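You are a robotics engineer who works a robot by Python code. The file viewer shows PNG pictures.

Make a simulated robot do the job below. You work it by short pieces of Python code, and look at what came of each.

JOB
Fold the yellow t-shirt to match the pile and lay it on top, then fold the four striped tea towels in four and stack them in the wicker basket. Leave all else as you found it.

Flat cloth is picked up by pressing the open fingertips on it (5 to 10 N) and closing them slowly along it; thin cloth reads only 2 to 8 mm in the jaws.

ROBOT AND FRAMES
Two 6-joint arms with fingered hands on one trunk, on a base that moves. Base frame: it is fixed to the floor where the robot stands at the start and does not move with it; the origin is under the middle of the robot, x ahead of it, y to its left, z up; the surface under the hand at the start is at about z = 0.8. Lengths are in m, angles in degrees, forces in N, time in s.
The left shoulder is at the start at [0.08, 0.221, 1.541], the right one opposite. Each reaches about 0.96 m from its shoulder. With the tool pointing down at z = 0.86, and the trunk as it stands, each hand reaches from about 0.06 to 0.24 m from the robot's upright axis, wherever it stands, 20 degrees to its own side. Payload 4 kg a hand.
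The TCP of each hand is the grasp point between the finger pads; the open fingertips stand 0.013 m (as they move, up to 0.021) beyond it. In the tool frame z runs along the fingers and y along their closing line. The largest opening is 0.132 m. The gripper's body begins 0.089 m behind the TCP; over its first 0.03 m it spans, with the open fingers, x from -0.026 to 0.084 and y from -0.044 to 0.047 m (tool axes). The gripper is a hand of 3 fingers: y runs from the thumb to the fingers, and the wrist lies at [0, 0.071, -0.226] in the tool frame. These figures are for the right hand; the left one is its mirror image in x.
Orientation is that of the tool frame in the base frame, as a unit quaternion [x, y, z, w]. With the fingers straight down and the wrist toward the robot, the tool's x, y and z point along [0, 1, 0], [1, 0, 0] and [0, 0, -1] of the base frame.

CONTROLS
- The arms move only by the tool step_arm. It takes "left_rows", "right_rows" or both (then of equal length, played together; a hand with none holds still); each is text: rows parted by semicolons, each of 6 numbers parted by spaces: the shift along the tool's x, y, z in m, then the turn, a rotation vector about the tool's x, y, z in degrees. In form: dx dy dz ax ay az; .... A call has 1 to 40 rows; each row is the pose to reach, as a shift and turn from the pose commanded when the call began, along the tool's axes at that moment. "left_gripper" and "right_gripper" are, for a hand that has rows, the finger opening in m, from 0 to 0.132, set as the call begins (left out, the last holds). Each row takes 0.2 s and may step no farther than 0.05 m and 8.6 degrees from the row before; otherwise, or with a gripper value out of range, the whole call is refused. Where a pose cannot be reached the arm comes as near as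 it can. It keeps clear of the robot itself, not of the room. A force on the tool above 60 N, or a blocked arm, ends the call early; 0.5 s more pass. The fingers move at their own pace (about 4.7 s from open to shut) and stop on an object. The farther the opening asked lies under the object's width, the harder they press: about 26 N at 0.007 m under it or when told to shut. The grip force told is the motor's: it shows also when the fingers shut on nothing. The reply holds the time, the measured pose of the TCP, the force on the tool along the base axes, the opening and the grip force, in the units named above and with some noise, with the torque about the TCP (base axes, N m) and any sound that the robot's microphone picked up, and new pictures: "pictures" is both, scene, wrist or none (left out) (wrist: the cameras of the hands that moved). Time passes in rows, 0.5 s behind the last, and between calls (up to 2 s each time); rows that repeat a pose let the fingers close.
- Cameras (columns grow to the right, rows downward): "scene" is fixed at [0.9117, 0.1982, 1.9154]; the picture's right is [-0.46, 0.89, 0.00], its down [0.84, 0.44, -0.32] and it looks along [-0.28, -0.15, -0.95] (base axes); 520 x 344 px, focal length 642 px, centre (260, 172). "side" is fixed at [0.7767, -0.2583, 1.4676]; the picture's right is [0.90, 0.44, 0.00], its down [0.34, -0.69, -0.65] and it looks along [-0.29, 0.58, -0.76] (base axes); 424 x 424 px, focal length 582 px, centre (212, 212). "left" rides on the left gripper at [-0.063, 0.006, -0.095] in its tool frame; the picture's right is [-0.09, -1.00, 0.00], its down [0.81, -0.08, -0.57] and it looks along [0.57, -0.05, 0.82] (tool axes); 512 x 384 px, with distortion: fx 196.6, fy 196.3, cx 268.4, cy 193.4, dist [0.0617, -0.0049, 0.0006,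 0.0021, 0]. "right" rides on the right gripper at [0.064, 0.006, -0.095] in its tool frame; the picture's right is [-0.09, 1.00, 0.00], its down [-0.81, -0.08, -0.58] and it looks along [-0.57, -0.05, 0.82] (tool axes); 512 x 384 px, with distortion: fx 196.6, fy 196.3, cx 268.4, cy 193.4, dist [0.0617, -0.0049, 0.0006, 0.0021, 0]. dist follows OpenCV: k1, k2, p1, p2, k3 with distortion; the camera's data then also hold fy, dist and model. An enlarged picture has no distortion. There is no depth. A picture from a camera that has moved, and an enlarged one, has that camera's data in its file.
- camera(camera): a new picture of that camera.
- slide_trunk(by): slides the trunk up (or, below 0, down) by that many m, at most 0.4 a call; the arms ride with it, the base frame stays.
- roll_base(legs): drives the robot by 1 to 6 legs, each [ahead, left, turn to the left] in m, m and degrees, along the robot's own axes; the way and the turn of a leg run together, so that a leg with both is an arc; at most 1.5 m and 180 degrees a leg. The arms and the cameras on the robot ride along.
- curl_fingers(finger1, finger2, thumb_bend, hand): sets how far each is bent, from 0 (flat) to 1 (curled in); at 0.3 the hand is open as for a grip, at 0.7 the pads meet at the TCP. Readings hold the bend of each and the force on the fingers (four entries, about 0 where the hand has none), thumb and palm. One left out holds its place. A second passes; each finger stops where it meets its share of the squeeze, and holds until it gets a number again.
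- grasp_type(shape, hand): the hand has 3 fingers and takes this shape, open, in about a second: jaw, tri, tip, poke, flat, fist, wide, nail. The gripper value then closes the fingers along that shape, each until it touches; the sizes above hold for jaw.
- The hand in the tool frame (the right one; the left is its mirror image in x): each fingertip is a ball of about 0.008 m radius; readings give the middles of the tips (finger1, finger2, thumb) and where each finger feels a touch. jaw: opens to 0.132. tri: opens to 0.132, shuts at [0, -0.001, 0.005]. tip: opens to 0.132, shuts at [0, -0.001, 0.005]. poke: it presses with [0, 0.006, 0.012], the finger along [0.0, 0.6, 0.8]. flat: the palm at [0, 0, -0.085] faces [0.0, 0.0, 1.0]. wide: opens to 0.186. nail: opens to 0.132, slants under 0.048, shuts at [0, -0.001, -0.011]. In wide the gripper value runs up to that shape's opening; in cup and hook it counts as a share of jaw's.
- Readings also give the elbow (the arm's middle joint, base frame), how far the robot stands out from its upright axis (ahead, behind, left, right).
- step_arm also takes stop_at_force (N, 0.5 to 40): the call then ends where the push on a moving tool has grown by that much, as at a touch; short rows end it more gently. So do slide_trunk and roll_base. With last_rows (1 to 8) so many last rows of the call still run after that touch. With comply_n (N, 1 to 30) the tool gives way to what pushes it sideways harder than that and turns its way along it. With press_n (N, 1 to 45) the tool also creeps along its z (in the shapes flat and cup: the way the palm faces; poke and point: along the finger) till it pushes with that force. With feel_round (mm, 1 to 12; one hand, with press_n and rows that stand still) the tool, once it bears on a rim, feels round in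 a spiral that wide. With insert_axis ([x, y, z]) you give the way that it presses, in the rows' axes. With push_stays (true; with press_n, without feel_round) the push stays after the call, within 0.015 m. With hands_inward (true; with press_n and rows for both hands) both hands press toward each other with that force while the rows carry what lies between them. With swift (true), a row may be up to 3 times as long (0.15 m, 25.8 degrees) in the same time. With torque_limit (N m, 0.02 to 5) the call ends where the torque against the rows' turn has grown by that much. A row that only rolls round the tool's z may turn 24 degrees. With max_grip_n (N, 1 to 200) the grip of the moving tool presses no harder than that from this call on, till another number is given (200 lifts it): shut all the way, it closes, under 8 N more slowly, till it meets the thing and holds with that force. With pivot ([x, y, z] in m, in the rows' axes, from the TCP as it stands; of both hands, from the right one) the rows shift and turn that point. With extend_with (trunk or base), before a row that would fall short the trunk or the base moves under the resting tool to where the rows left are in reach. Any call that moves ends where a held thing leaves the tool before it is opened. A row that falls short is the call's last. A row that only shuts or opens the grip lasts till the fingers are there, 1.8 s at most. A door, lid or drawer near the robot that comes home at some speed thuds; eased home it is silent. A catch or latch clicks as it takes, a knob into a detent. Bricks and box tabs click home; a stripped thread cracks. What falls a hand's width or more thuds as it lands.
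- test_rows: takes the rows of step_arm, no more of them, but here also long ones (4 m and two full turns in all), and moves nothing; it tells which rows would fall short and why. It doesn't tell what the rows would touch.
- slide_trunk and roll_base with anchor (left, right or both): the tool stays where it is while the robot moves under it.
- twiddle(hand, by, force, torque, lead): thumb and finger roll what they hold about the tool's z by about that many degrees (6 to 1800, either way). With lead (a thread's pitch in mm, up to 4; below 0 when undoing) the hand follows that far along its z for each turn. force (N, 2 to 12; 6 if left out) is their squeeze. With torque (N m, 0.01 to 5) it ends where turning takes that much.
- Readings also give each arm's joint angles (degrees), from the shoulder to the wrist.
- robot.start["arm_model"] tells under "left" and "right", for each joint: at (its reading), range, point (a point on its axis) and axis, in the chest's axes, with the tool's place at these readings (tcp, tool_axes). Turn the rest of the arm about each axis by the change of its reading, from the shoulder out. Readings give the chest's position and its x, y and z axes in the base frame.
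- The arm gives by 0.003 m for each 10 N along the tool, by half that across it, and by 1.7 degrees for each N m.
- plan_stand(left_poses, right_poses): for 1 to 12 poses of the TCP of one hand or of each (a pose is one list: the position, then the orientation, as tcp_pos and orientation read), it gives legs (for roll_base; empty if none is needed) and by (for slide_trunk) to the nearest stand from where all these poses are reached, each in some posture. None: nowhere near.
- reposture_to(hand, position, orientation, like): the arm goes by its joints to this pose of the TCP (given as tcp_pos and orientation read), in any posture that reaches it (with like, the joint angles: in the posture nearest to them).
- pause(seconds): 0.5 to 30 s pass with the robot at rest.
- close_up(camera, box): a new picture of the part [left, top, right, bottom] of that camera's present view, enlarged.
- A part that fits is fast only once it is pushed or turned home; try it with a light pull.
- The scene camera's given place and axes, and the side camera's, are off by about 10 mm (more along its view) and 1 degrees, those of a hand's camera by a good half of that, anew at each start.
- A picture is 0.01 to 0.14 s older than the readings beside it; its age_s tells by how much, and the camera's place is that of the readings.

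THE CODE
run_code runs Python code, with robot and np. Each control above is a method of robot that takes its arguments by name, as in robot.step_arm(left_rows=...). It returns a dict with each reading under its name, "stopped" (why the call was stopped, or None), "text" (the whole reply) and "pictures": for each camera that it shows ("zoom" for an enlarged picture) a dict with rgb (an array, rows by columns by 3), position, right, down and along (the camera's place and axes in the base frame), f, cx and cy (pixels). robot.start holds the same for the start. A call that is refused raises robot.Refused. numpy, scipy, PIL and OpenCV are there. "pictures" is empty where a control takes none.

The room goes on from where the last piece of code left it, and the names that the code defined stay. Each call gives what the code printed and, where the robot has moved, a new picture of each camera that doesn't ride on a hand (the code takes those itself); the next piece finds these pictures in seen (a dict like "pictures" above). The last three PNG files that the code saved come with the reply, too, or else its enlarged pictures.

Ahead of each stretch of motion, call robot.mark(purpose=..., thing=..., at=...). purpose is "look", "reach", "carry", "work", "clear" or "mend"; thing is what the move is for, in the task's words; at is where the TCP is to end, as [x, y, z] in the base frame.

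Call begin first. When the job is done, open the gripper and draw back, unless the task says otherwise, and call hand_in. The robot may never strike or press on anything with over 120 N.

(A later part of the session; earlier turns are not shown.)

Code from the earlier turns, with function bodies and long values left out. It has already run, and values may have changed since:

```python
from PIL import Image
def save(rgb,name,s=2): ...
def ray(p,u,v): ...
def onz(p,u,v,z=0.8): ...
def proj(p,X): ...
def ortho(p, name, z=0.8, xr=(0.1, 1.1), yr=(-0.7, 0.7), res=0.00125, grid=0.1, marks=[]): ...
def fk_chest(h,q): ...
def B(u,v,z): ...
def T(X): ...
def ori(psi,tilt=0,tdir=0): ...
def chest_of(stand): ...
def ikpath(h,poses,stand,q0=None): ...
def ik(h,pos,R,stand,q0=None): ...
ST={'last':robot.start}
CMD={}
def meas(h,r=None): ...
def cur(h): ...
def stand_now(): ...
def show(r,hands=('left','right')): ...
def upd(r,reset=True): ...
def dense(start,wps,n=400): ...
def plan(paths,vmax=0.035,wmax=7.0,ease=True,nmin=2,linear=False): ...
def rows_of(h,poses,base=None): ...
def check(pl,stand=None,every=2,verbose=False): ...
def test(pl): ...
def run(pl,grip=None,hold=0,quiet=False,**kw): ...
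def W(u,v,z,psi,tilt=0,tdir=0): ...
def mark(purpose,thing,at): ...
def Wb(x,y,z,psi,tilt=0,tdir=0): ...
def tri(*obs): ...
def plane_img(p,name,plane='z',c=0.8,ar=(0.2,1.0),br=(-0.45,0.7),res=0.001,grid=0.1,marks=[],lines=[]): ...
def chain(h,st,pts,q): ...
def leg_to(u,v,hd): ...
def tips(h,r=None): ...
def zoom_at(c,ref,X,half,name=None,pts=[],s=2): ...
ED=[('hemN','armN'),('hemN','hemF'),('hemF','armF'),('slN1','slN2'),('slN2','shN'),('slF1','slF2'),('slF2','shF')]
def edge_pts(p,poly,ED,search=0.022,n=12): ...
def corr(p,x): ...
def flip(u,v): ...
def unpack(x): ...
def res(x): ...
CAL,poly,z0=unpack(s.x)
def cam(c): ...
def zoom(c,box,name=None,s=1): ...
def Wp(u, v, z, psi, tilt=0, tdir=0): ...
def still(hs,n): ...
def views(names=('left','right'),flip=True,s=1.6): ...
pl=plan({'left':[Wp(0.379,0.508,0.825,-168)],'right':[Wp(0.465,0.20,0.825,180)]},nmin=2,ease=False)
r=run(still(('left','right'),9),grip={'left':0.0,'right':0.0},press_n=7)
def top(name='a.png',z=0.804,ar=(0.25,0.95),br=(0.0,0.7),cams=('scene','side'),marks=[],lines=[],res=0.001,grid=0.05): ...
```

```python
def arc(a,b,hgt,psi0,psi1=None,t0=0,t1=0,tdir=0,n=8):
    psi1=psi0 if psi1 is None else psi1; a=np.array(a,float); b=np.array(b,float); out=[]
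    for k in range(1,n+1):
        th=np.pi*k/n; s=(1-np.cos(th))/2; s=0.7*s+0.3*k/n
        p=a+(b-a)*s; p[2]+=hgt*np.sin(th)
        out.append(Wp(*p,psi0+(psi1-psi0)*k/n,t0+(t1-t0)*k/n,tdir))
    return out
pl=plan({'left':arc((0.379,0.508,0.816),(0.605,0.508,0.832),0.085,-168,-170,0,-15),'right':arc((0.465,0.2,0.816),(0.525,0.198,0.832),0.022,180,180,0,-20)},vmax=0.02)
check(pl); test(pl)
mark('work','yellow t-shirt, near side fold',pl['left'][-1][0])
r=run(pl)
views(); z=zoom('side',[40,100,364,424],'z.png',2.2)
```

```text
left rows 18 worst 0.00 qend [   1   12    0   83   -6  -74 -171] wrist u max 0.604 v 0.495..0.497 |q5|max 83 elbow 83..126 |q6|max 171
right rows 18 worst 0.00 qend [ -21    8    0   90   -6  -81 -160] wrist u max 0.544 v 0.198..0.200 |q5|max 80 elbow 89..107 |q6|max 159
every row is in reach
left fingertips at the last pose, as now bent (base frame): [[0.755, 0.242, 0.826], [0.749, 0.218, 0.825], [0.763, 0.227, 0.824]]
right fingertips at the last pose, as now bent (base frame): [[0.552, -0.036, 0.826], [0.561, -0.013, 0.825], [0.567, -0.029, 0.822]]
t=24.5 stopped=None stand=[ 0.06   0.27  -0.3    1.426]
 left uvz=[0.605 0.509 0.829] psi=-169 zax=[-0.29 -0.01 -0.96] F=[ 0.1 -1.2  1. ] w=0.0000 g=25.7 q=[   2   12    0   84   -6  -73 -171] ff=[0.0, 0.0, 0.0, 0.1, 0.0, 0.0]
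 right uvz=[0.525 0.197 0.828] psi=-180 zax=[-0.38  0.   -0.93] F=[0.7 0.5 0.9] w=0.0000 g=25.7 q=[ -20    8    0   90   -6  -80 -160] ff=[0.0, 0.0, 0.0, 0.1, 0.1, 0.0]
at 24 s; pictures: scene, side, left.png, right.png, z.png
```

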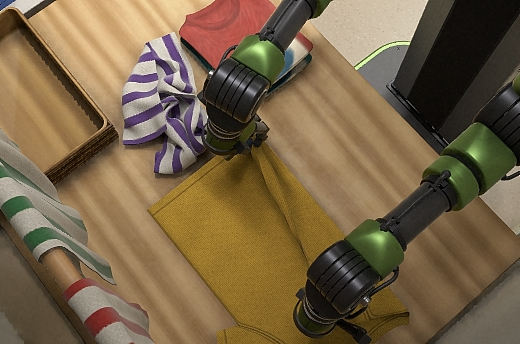

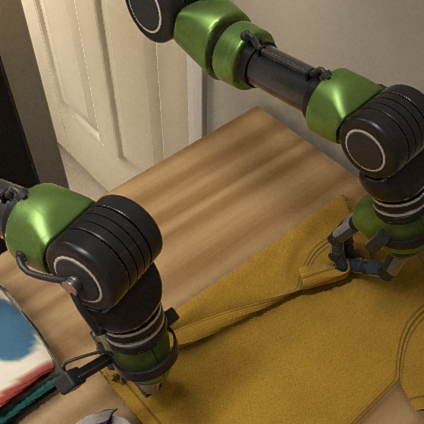

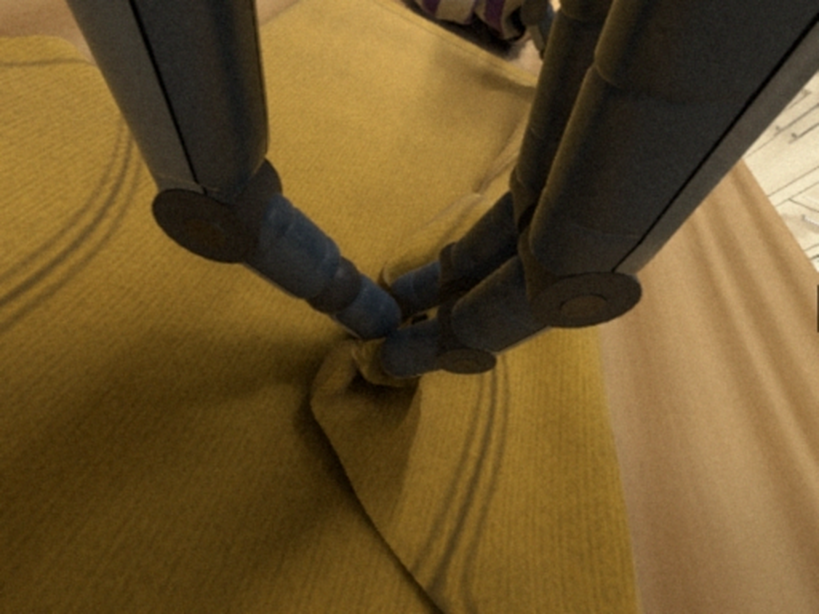

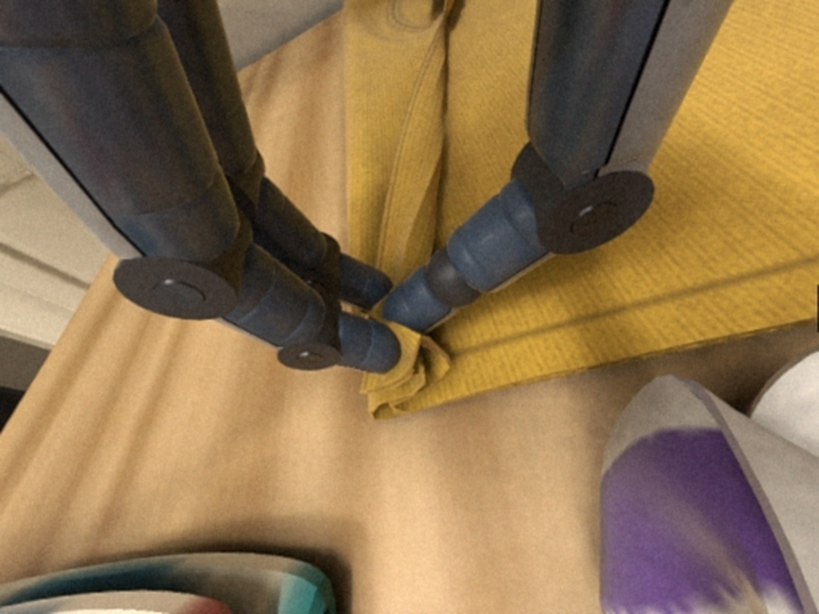

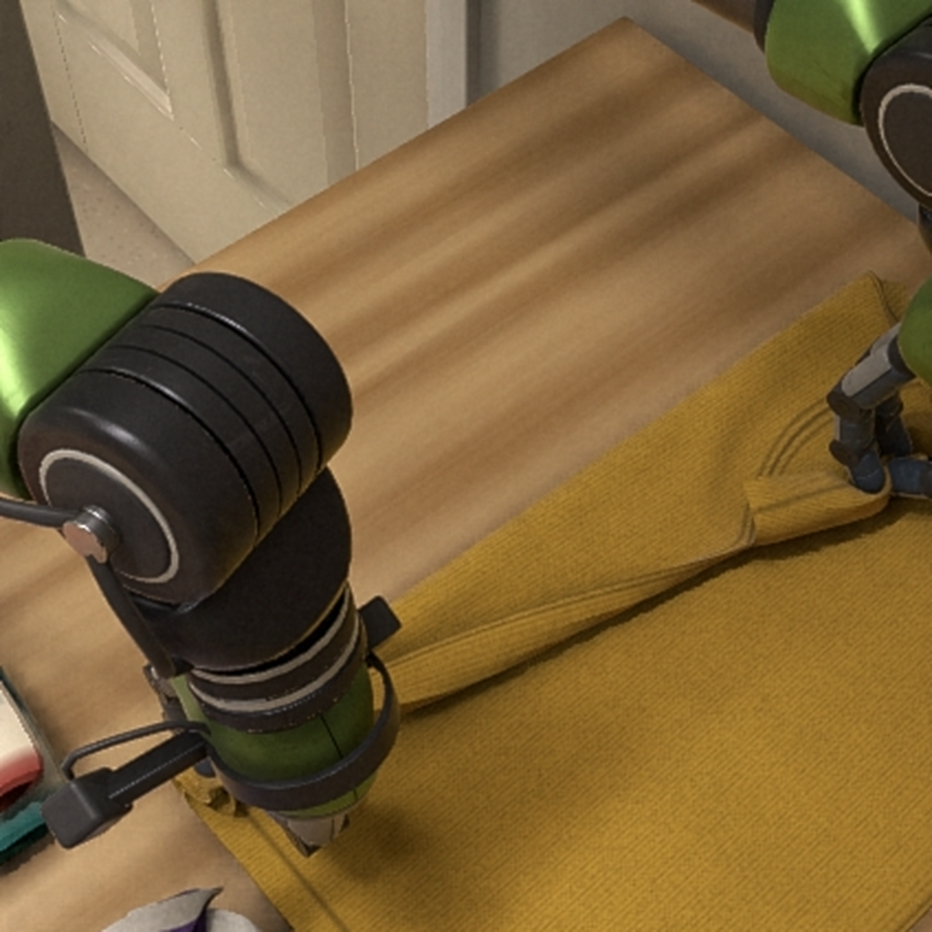

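```python
top(ar=(0.35,0.85),br=(0.1,0.68),res=0.0008)
zoom('right',[130,20,400,200],'b.png',2)
```

```text
at 24 s; pictures: a.png, b.png
```

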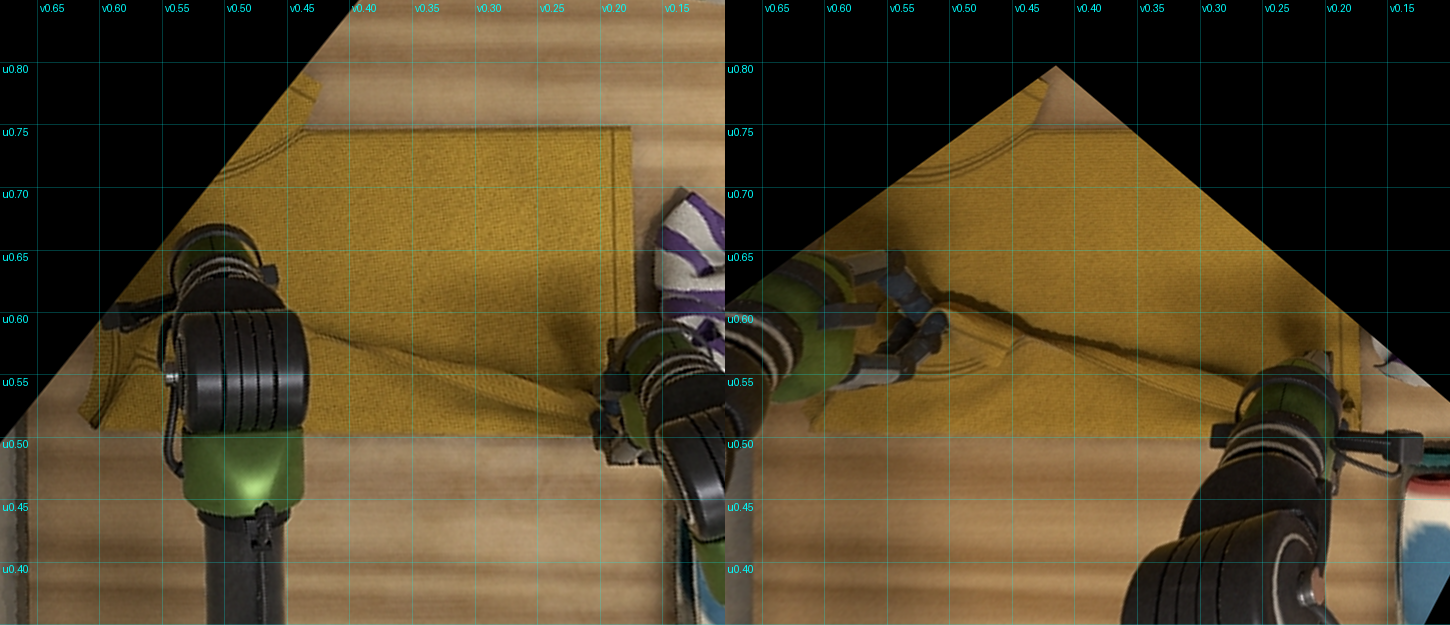

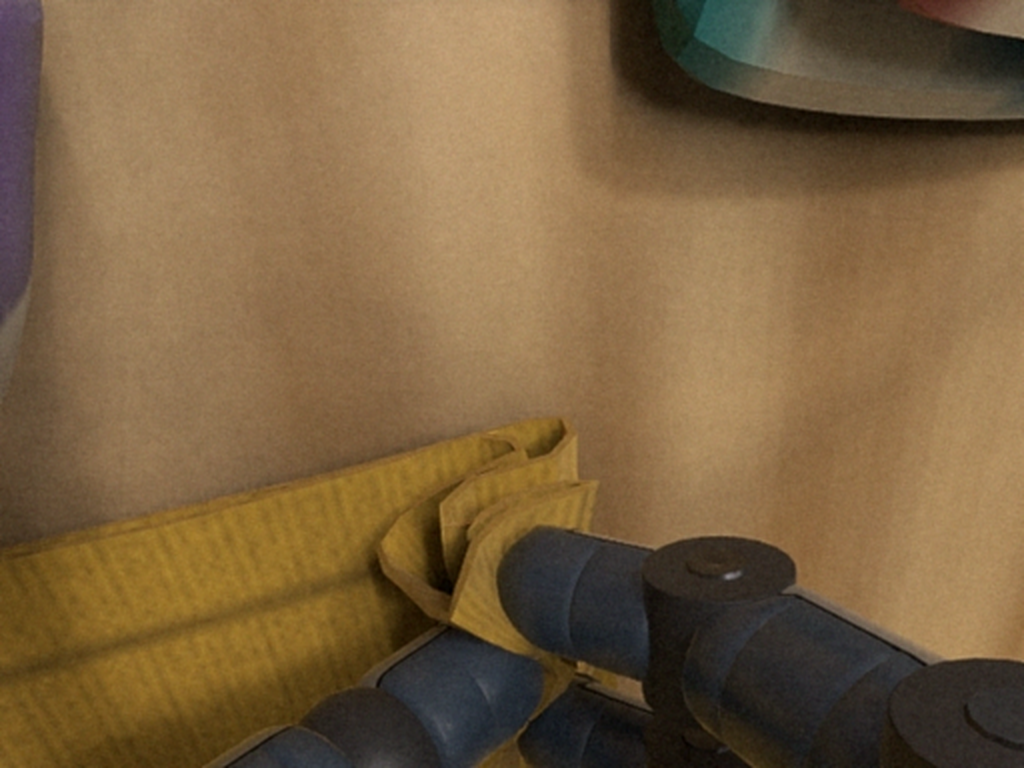

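```python
mark('clear','yellow t-shirt',cur('right')[0])
pl=plan({'left':[Wp(0.610,0.508,0.834,-170,-15)],'right':[Wp(0.533,0.198,0.833,180,-20)]},nmin=6,ease=False)
r=run(pl,grip={'left':0.036,'right':0.036},hold=1)
views(); z=zoom('side',[40,100,424,424],'z.png',2.2)
```

```text
t=26.8 stopped=None stand=[ 0.06   0.27  -0.3    1.426]
 left uvz=[0.61  0.509 0.832] psi=-169 zax=[-0.29 -0.01 -0.96] F=[ 0.2 -0.8 -0.9] w=0.0370 g=0.2 q=[   1   13    0   83   -6  -74 -171] ff=[0.0, 0.0, 0.1, 0.0, 0.0, 0.0]
 right uvz=[0.533 0.197 0.83 ] psi=-180 zax=[-0.38  0.   -0.93] F=[0.7 0.2 0.5] w=0.0370 g=0.0 q=[ -20    9    0   89   -6  -80 -160] ff=[0.1, 0.1, 0.1, 0.0, 0.0, 0.1]
at 27 s; pictures: scene, side, left.png, right.png, z.png
```

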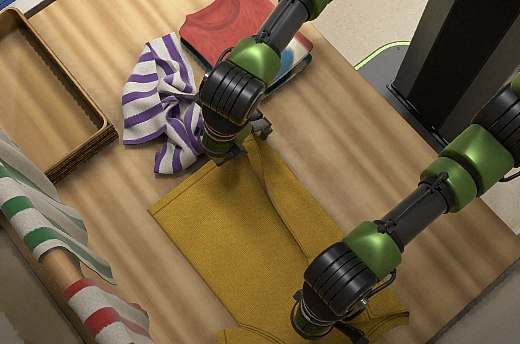

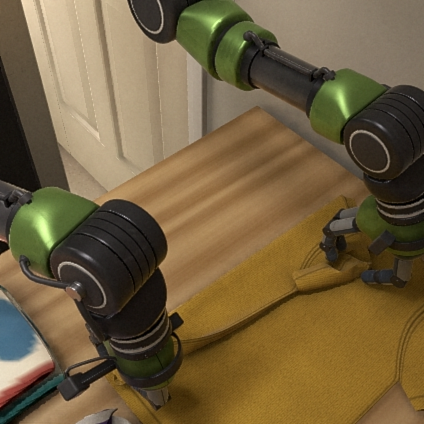

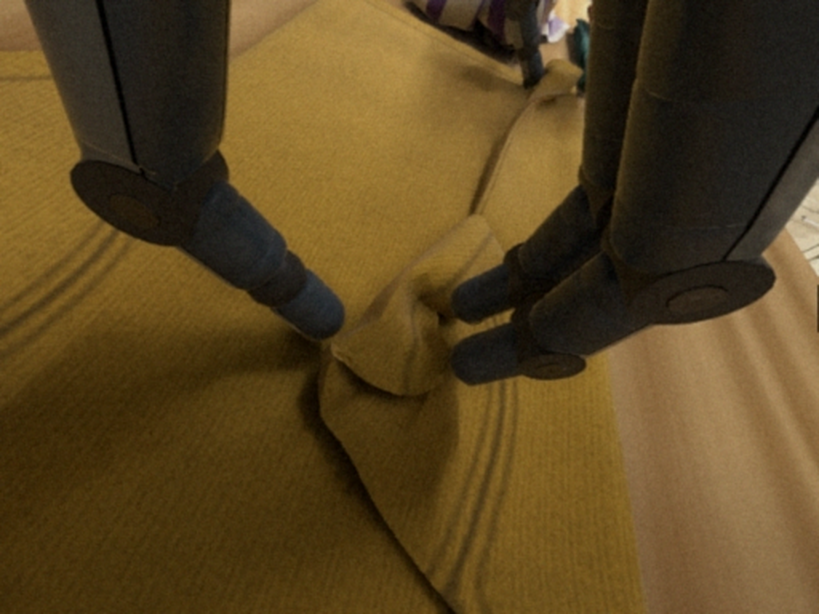

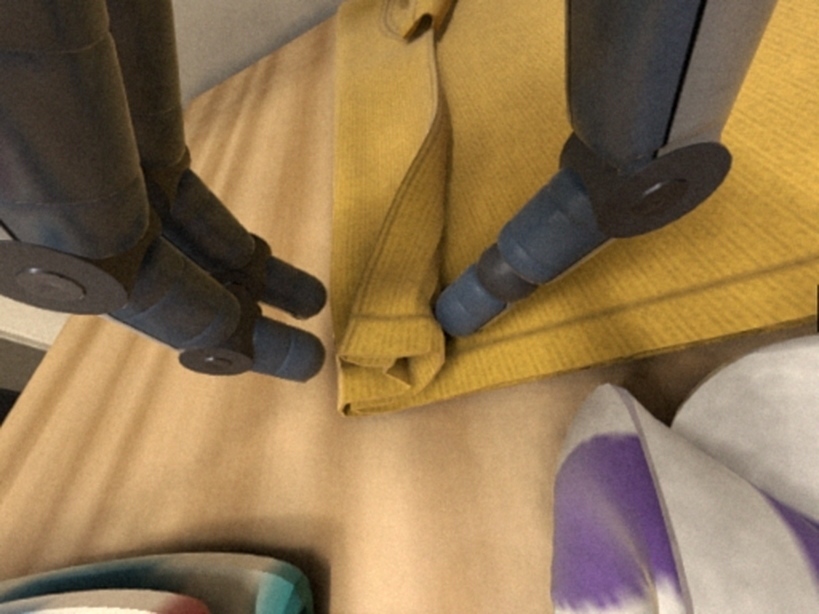

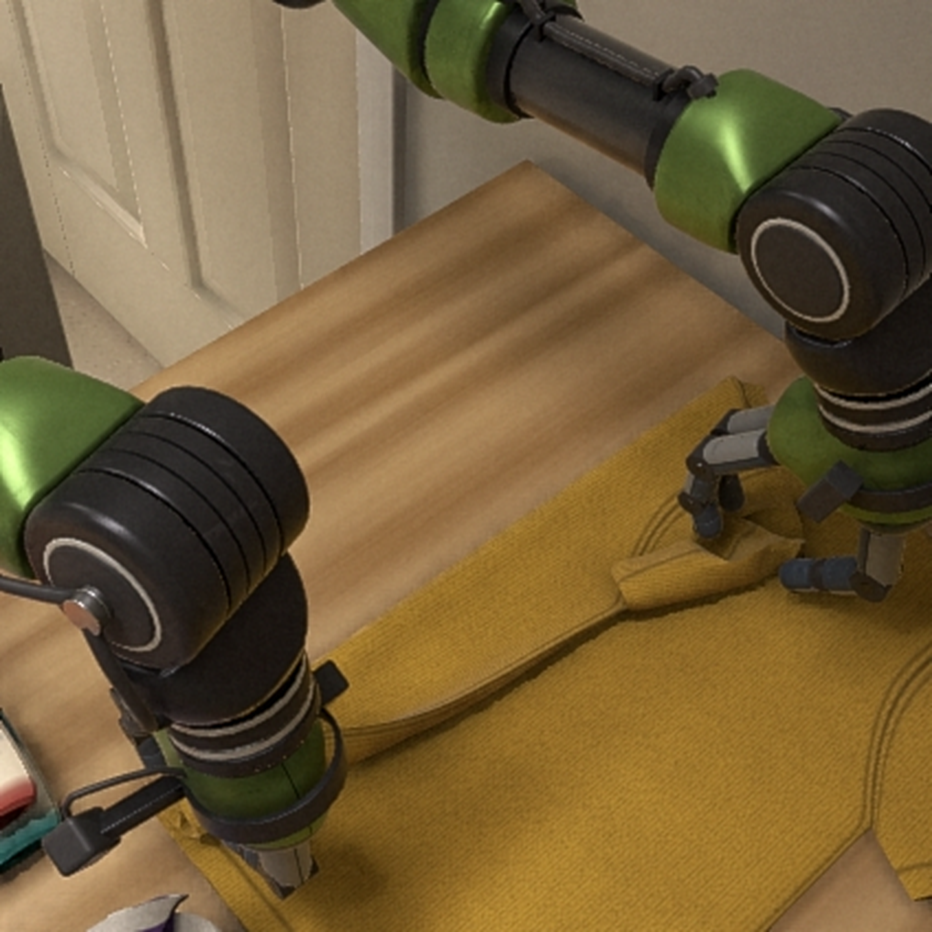

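```python
def Wf(u,v,z,psi,tilt=0,tdir=0,w=0.036,which='fingers'):
    """pose with the middle of the two finger tips (or the thumb tip) at u,v,z"""
    R=ori(psi,tilt,tdir); off=np.array([0,w/2+0.008,0.005]) if which=='fingers' else np.array([0,-w/2-0.009,0.0035])
    return (B(u,v,z)-R@off,R)
print([np.round(T(t),3) for t in tips('left')+tips('right')])
pl=plan({'left':[Wf(0.563,0.50,0.834,-168,0),Wf(0.562,0.495,0.820,-166,15),Wf(0.62,0.497,0.819,-166,18),Wf(0.675,0.50,0.818,-166,18),Wf(0.70,0.50,0.86,-166,10)],
         'right':[Wf(0.490,0.198,0.832,180,0),Wf(0.488,0.198,0.8185,180,15),Wf(0.54,0.198,0.8185,180,18),Wf(0.59,0.198,0.818,180,18),Wf(0.63,0.198,0.86,180,10)]},vmax=0.014)
check(pl)
mark('work','yellow t-shirt, smooth the near flap',pl['right'][-1][0])
r=run(pl)
views(); z=zoom('side',[40,100,424,424],'z.png',2.2)
```

```text
[array([0.582, 0.516, 0.836]), array([0.586, 0.493, 0.834]), array([0.634, 0.513, 0.82 ]), array([0.507, 0.185, 0.835]), array([0.507, 0.208, 0.834]), array([0.556, 0.197, 0.815])]
left rows 20 worst 0.00 qend [   0   15    0   83  -12  -49 -161] wrist u max 0.617 v 0.484..0.497 |q5|max 72 elbow 81..102 |q6|max 170
right rows 20 worst 0.00 qend [ -21    8    0   91  -19  -53 -155] wrist u max 0.546 v 0.198..0.198 |q5|max 79 elbow 91..106 |q6|max 159
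t=31.4 stopped=None stand=[ 0.06   0.27  -0.3    1.426]
 left uvz=[0.724 0.507 0.867] psi=-166 zax=[ 0.18 -0.01 -0.98] F=[ 0.2 -0.6 -0.8] w=0.0368 g=0.0 q=[   0   14    0   83  -12  -49 -161] ff=[0.0, 0.0, 0.0, 0.0, 0.0, 0.0]
 right uvz=[0.654 0.197 0.865] psi=180 zax=[ 0.17 -0.   -0.99] F=[ 0.  -0.1 -1.1] w=0.0370 g=0.0 q=[ -20    8    0   91  -20  -53 -154] ff=[0.0, 0.0, 0.0, 0.0, 0.1, 0.0]
at 31 s; pictures: scene, side, left.png, right.png, z.png
```

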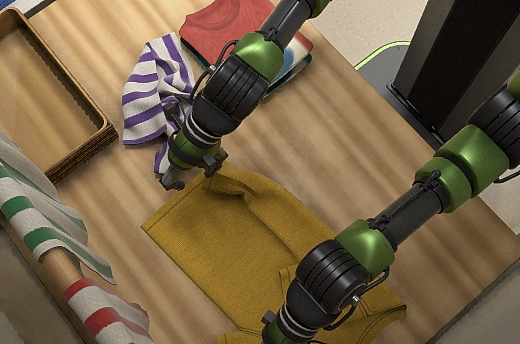

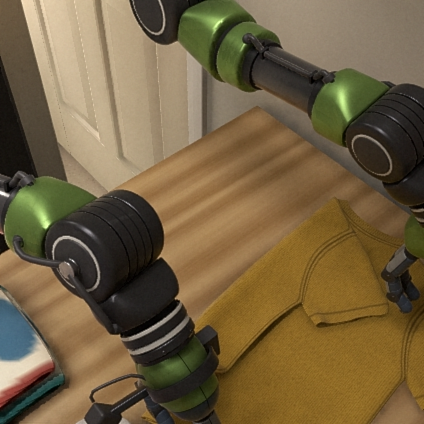

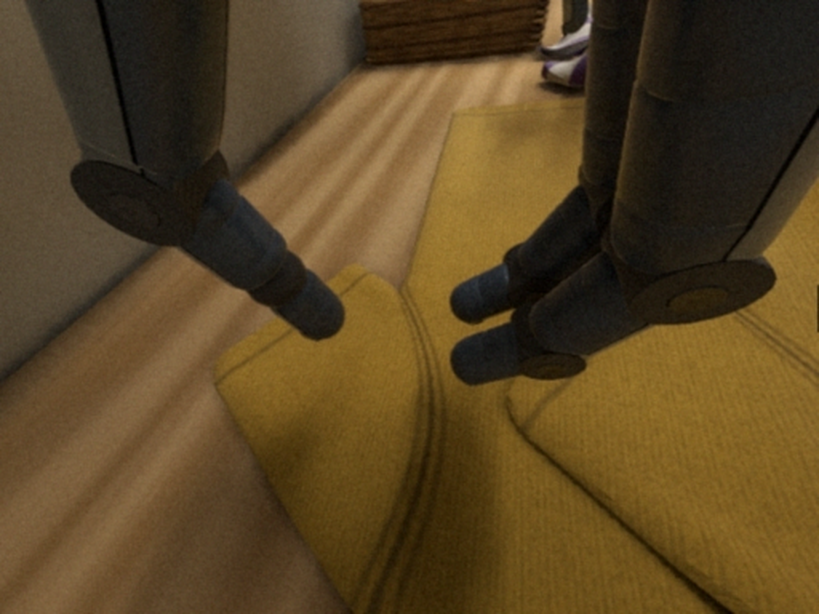

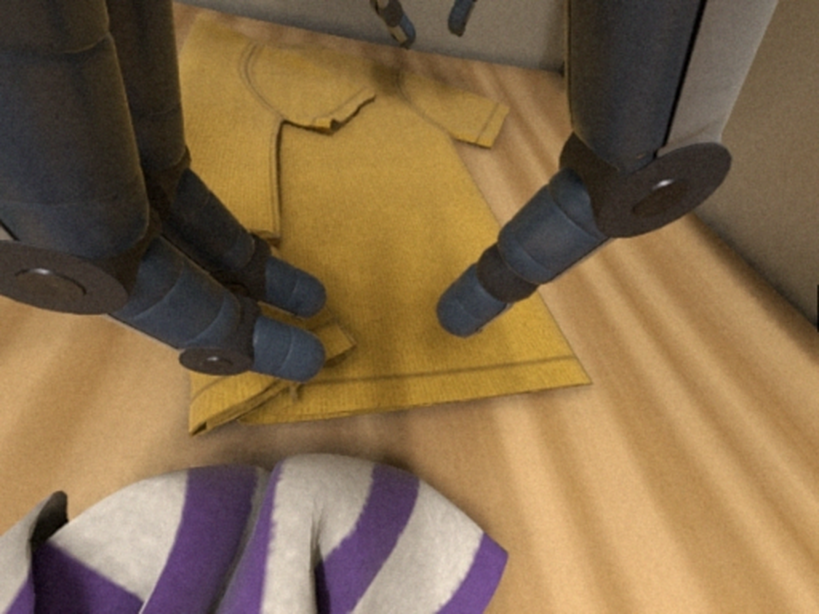

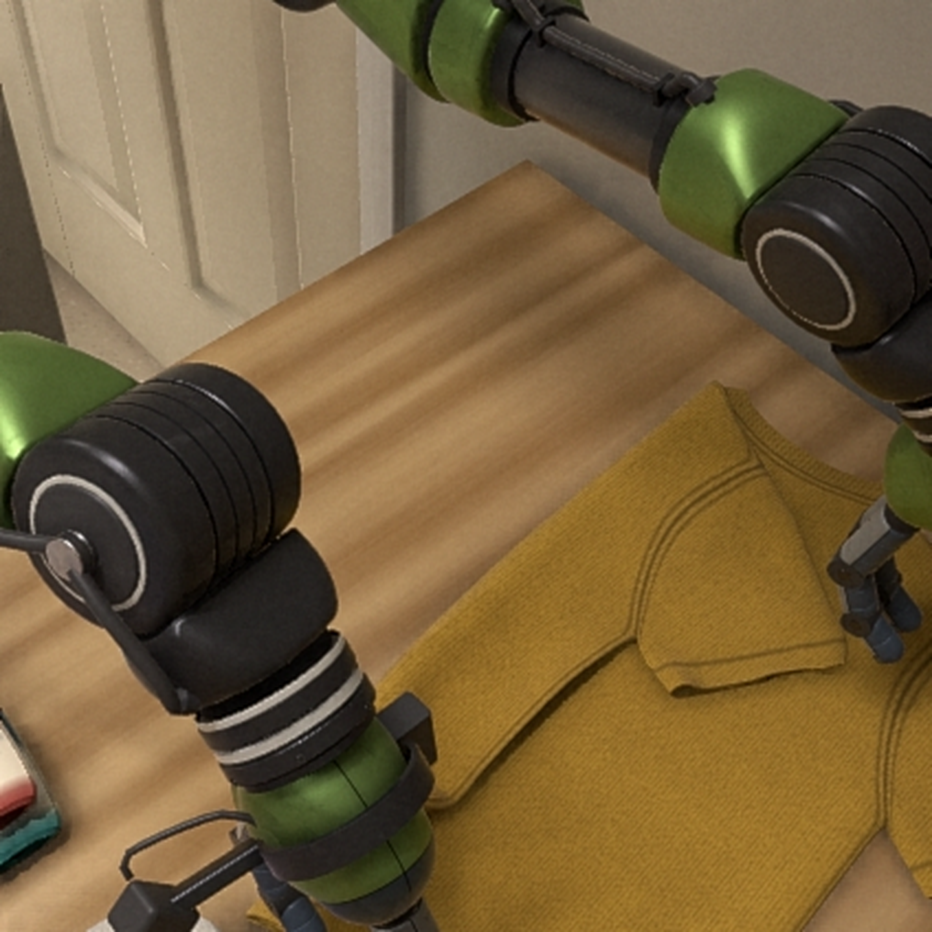

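```python
top(ar=(0.4,0.9),br=(0.1,0.68),res=0.0008,cams=('scene','right'))
zoom('scene',[130,140,330,300],'b.png',2.2)
top('c.png',ar=(0.4,0.9),br=(0.1,0.68),res=0.0008,cams=('side','left'))
```

```text
at 31 s; pictures: a.png, b.png, c.png
```

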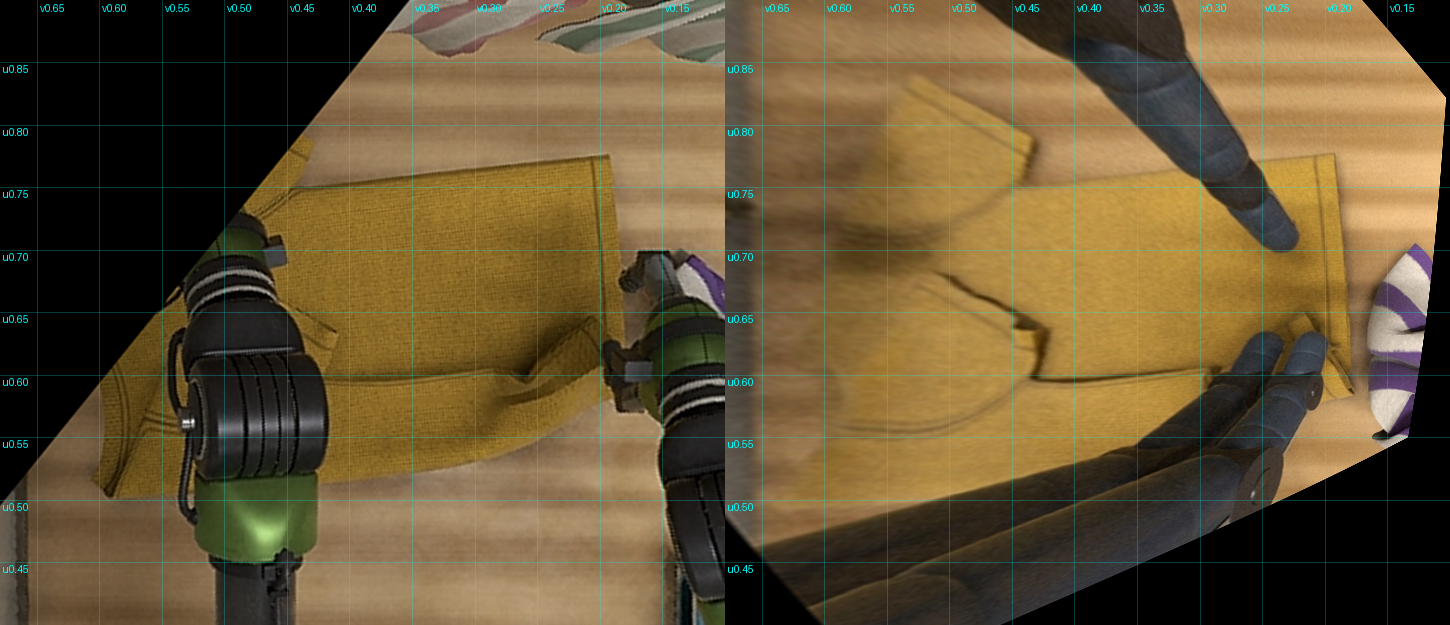

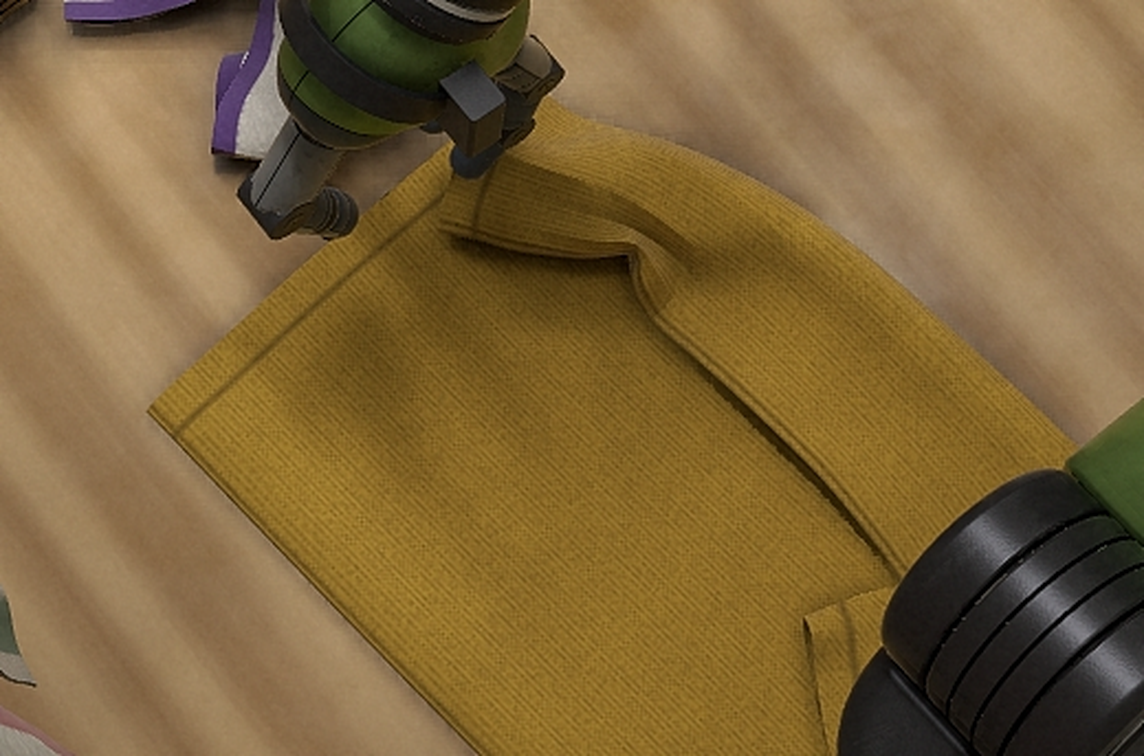

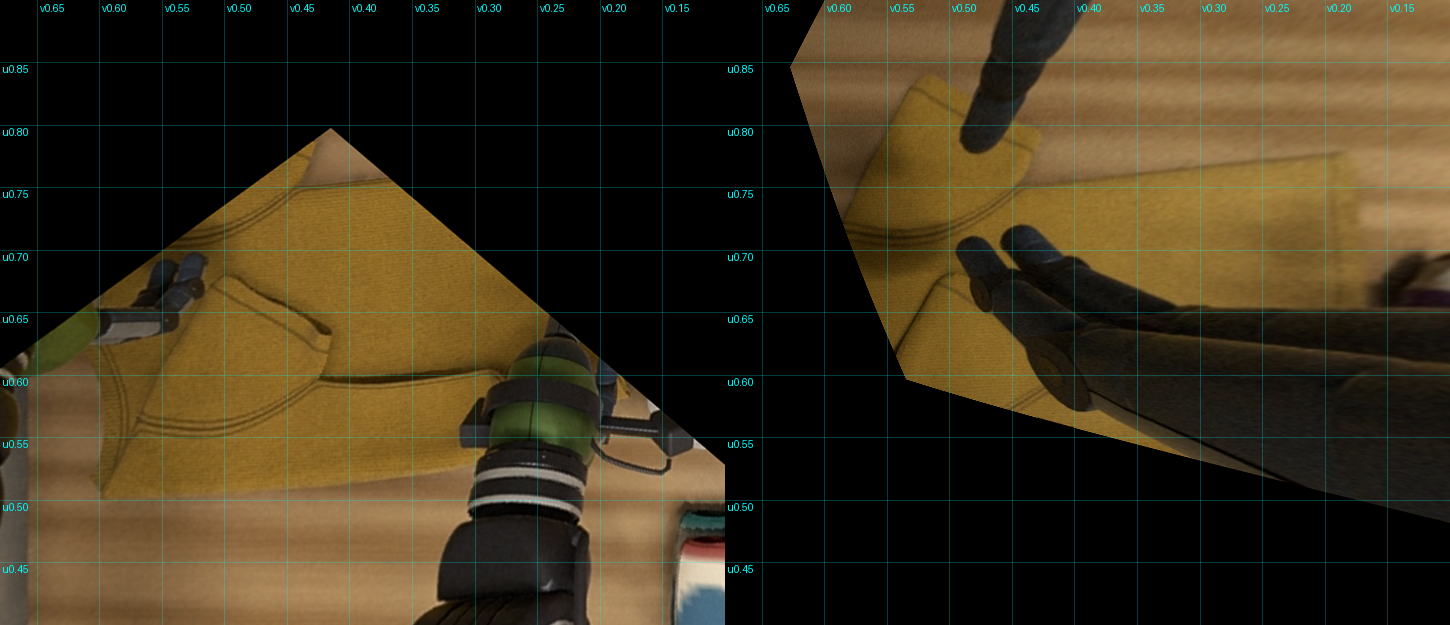

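```python
p=zoom('right',[270,90,420,200]); save(p['rgb'][::-1,::-1],'a.png',2.2)
zoom('scene',[190,150,280,220],'b.png',2.2)
zoom('side',[120,360,184,424],'c.png',1.5)
```

```text
at 31 s; pictures: a.png, b.png, c.png
```

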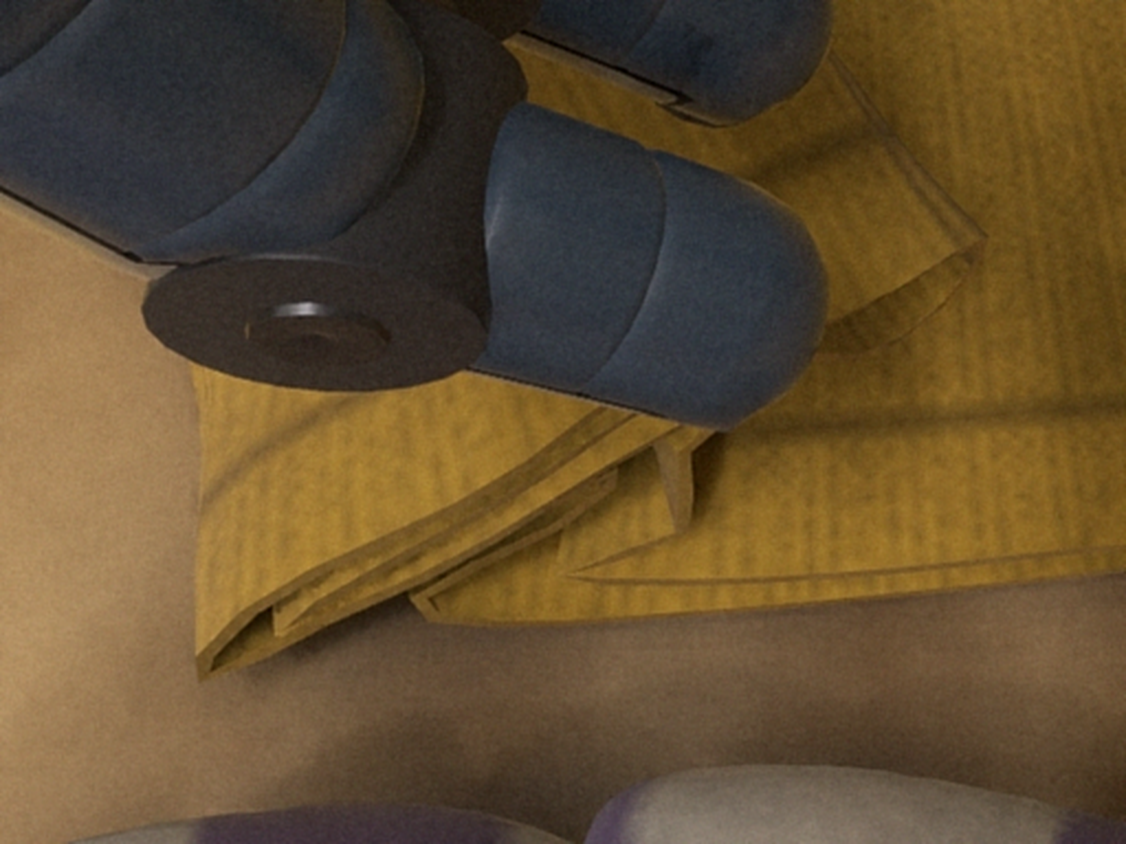

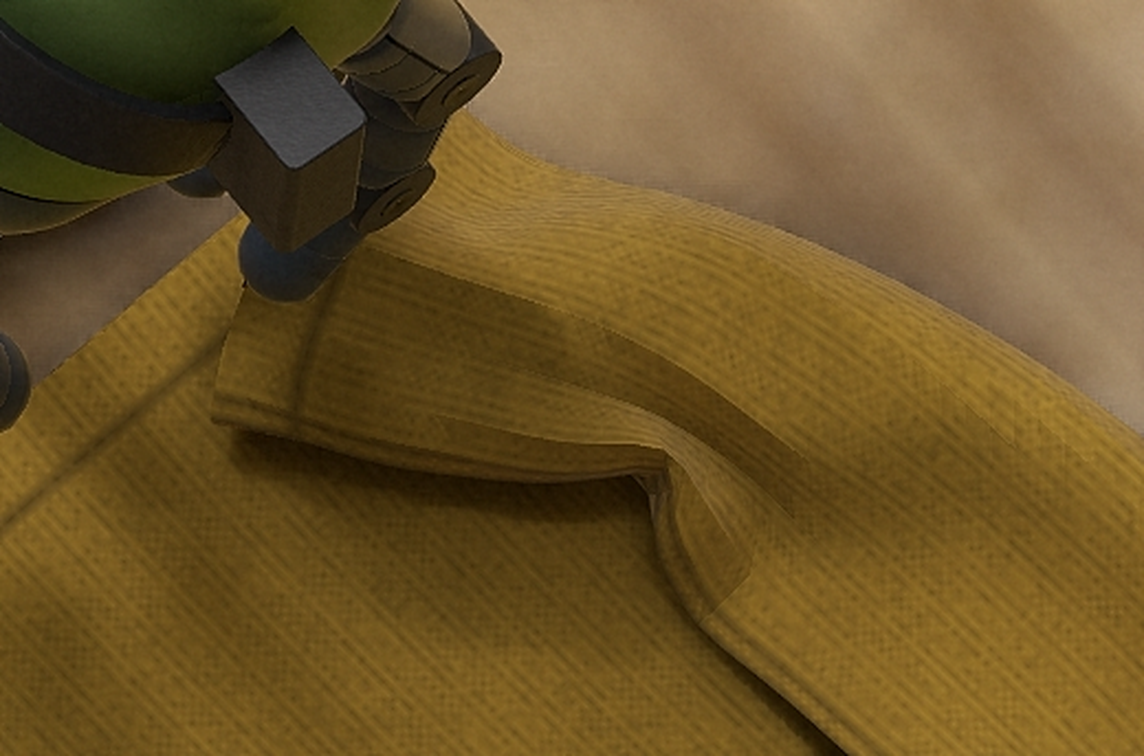

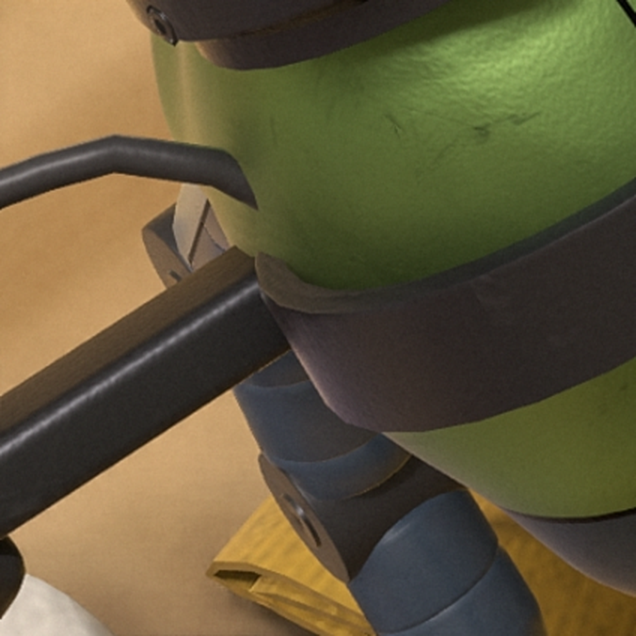

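```python
zr=p; zs=zoom('scene',[190,150,280,220])
fl=lambda p,u,v,s:(p,p['rgb'].shape[1]-u/s,p['rgb'].shape[0]-v/s)
print('corner',tri(fl(zr,985,240,2.2),(zs,213/2.2,422/2.2)))
print('seam/hemline',tri(fl(zr,872,125,2.2),(zs,295/2.2,440/2.2)))
zd=zoom('side',[120,360,184,424])
print('fold corner',tri(fl(zr,200,678,2.2),(zd,207/1.5,572/1.5)))
print('bottom fold',T(onz(*fl(zr,425,615,2.2),0.802)),'far hem',T(onz(ST['scene_pic'],141,226,0.803)))
for uv in [(665,450),(705,620),(440,465),(350,240),(540,160),(660,188)]: print(uv,T(onz(zs,uv[0]/2.2,uv[1]/2.2,0.815)))
```

```text
corner (array([0.65 , 0.21 , 0.817]), [0.0005, 0.0005])
seam/hemline (array([0.64 , 0.222, 0.819]), [0.0008, 0.0008])
fold corner (array([0.588, 0.174, 0.814]), [0.0008, 0.0008])
bottom fold [0.601 0.181 0.802] far hem [0.774 0.192 0.803]
(665, 450) [0.594 0.261 0.815]
(705, 620) [0.607 0.288 0.815]
(440, 465) [0.625 0.24  0.815]
(350, 240) [0.612 0.199 0.815]
(540, 160) [0.579 0.208 0.815]
(660, 188) [0.566 0.225 0.815]
at 31 s; pictures: 075_zoom.png, 076_zoom.png
```

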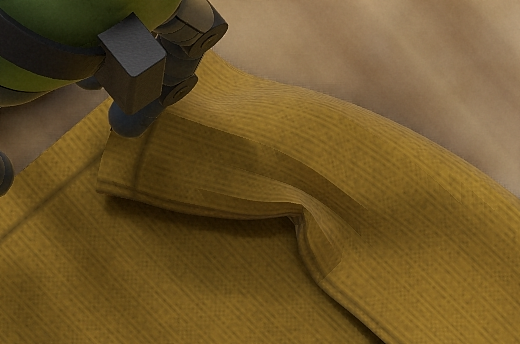

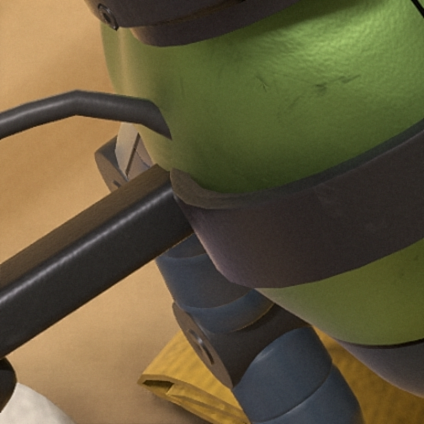

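```python
mark('mend','yellow t-shirt, near hem corner',B(0.628,0.216,0.82))
Th=lambda u,v,z,w,psi=184,t=-22: Wf(u,v,z,psi,t,w=w,which='thumb')
pl=plan({'right':[Th(0.678,0.214,0.84,0.034,183,-12),Th(0.668,0.218,0.8138,0.034),Th(0.637,0.216,0.8138,0.034)]},vmax=0.012)
check(pl)
r=run(pl,hold=1)
views(('right',))
print([np.round(T(t),3) for t in tips('right')])
```

```text
right rows 10 worst 0.00 qend [ -18   22    0   69   -3  -73 -165] wrist u max 0.660 v 0.200..0.212 |q5|max 73 elbow 61..90 |q6|max 165
t=34.2 stopped=None stand=[ 0.06   0.27  -0.3    1.426]
 right uvz=[0.616 0.214 0.825] psi=-176 zax=[-0.37  0.   -0.93] F=[2.  0.2 6.1] w=0.0370 g=0.0 q=[ -18   22    0   69   -3  -73 -165] ff=[0.0, 0.0, 0.1, 0.0, 0.1, 0.1]
[array([0.591, 0.2  , 0.83 ]), array([0.589, 0.223, 0.83 ]), array([0.639, 0.216, 0.811])]
at 34 s; pictures: scene, side, right.png
```

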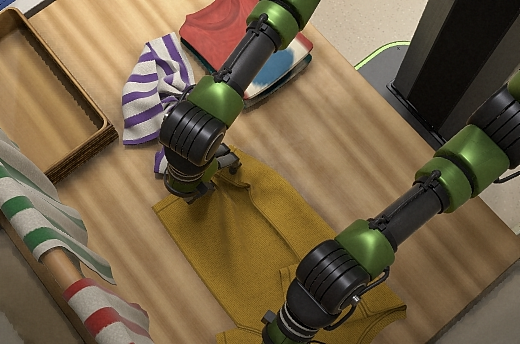

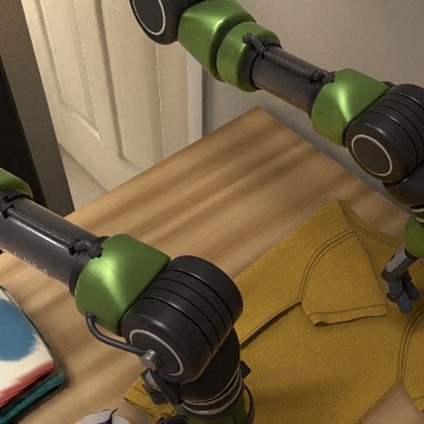

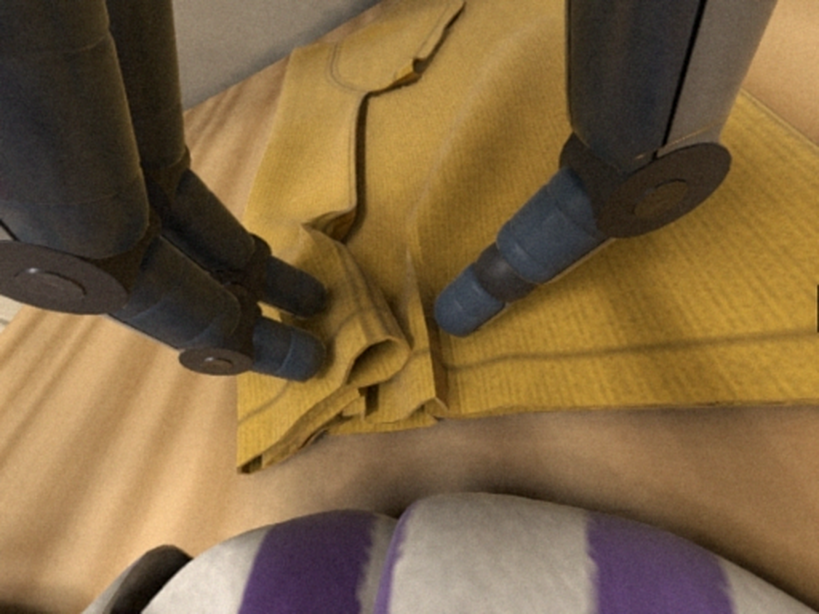

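```python
zr=zoom('right',[220,70,400,250]); save(zr['rgb'][::-1,::-1],'a.png',2.2)
zs=zoom('scene',[170,140,290,230],'b.png',2.2)
top('c.png',ar=(0.4,0.9),br=(0.1,0.68),res=0.0008,cams=('scene','left'))
print(CMD, meas('right')[0])
```

```text
{'left': (array([0.865, 0.18 , 0.869]), array([[-0.163, -0.974,  0.16 ],
       [-0.986,  0.154, -0.068],
       [ 0.042, -0.168, -0.985]])), 'right': (array([ 0.649, -0.045,  0.827]), array([[-0.334, -0.878, -0.344],
       [-0.942,  0.3  ,  0.148],
       [-0.026,  0.374, -0.927]]))} [ 0.65  -0.046  0.825]
at 34 s; pictures: a.png, b.png, c.png
```

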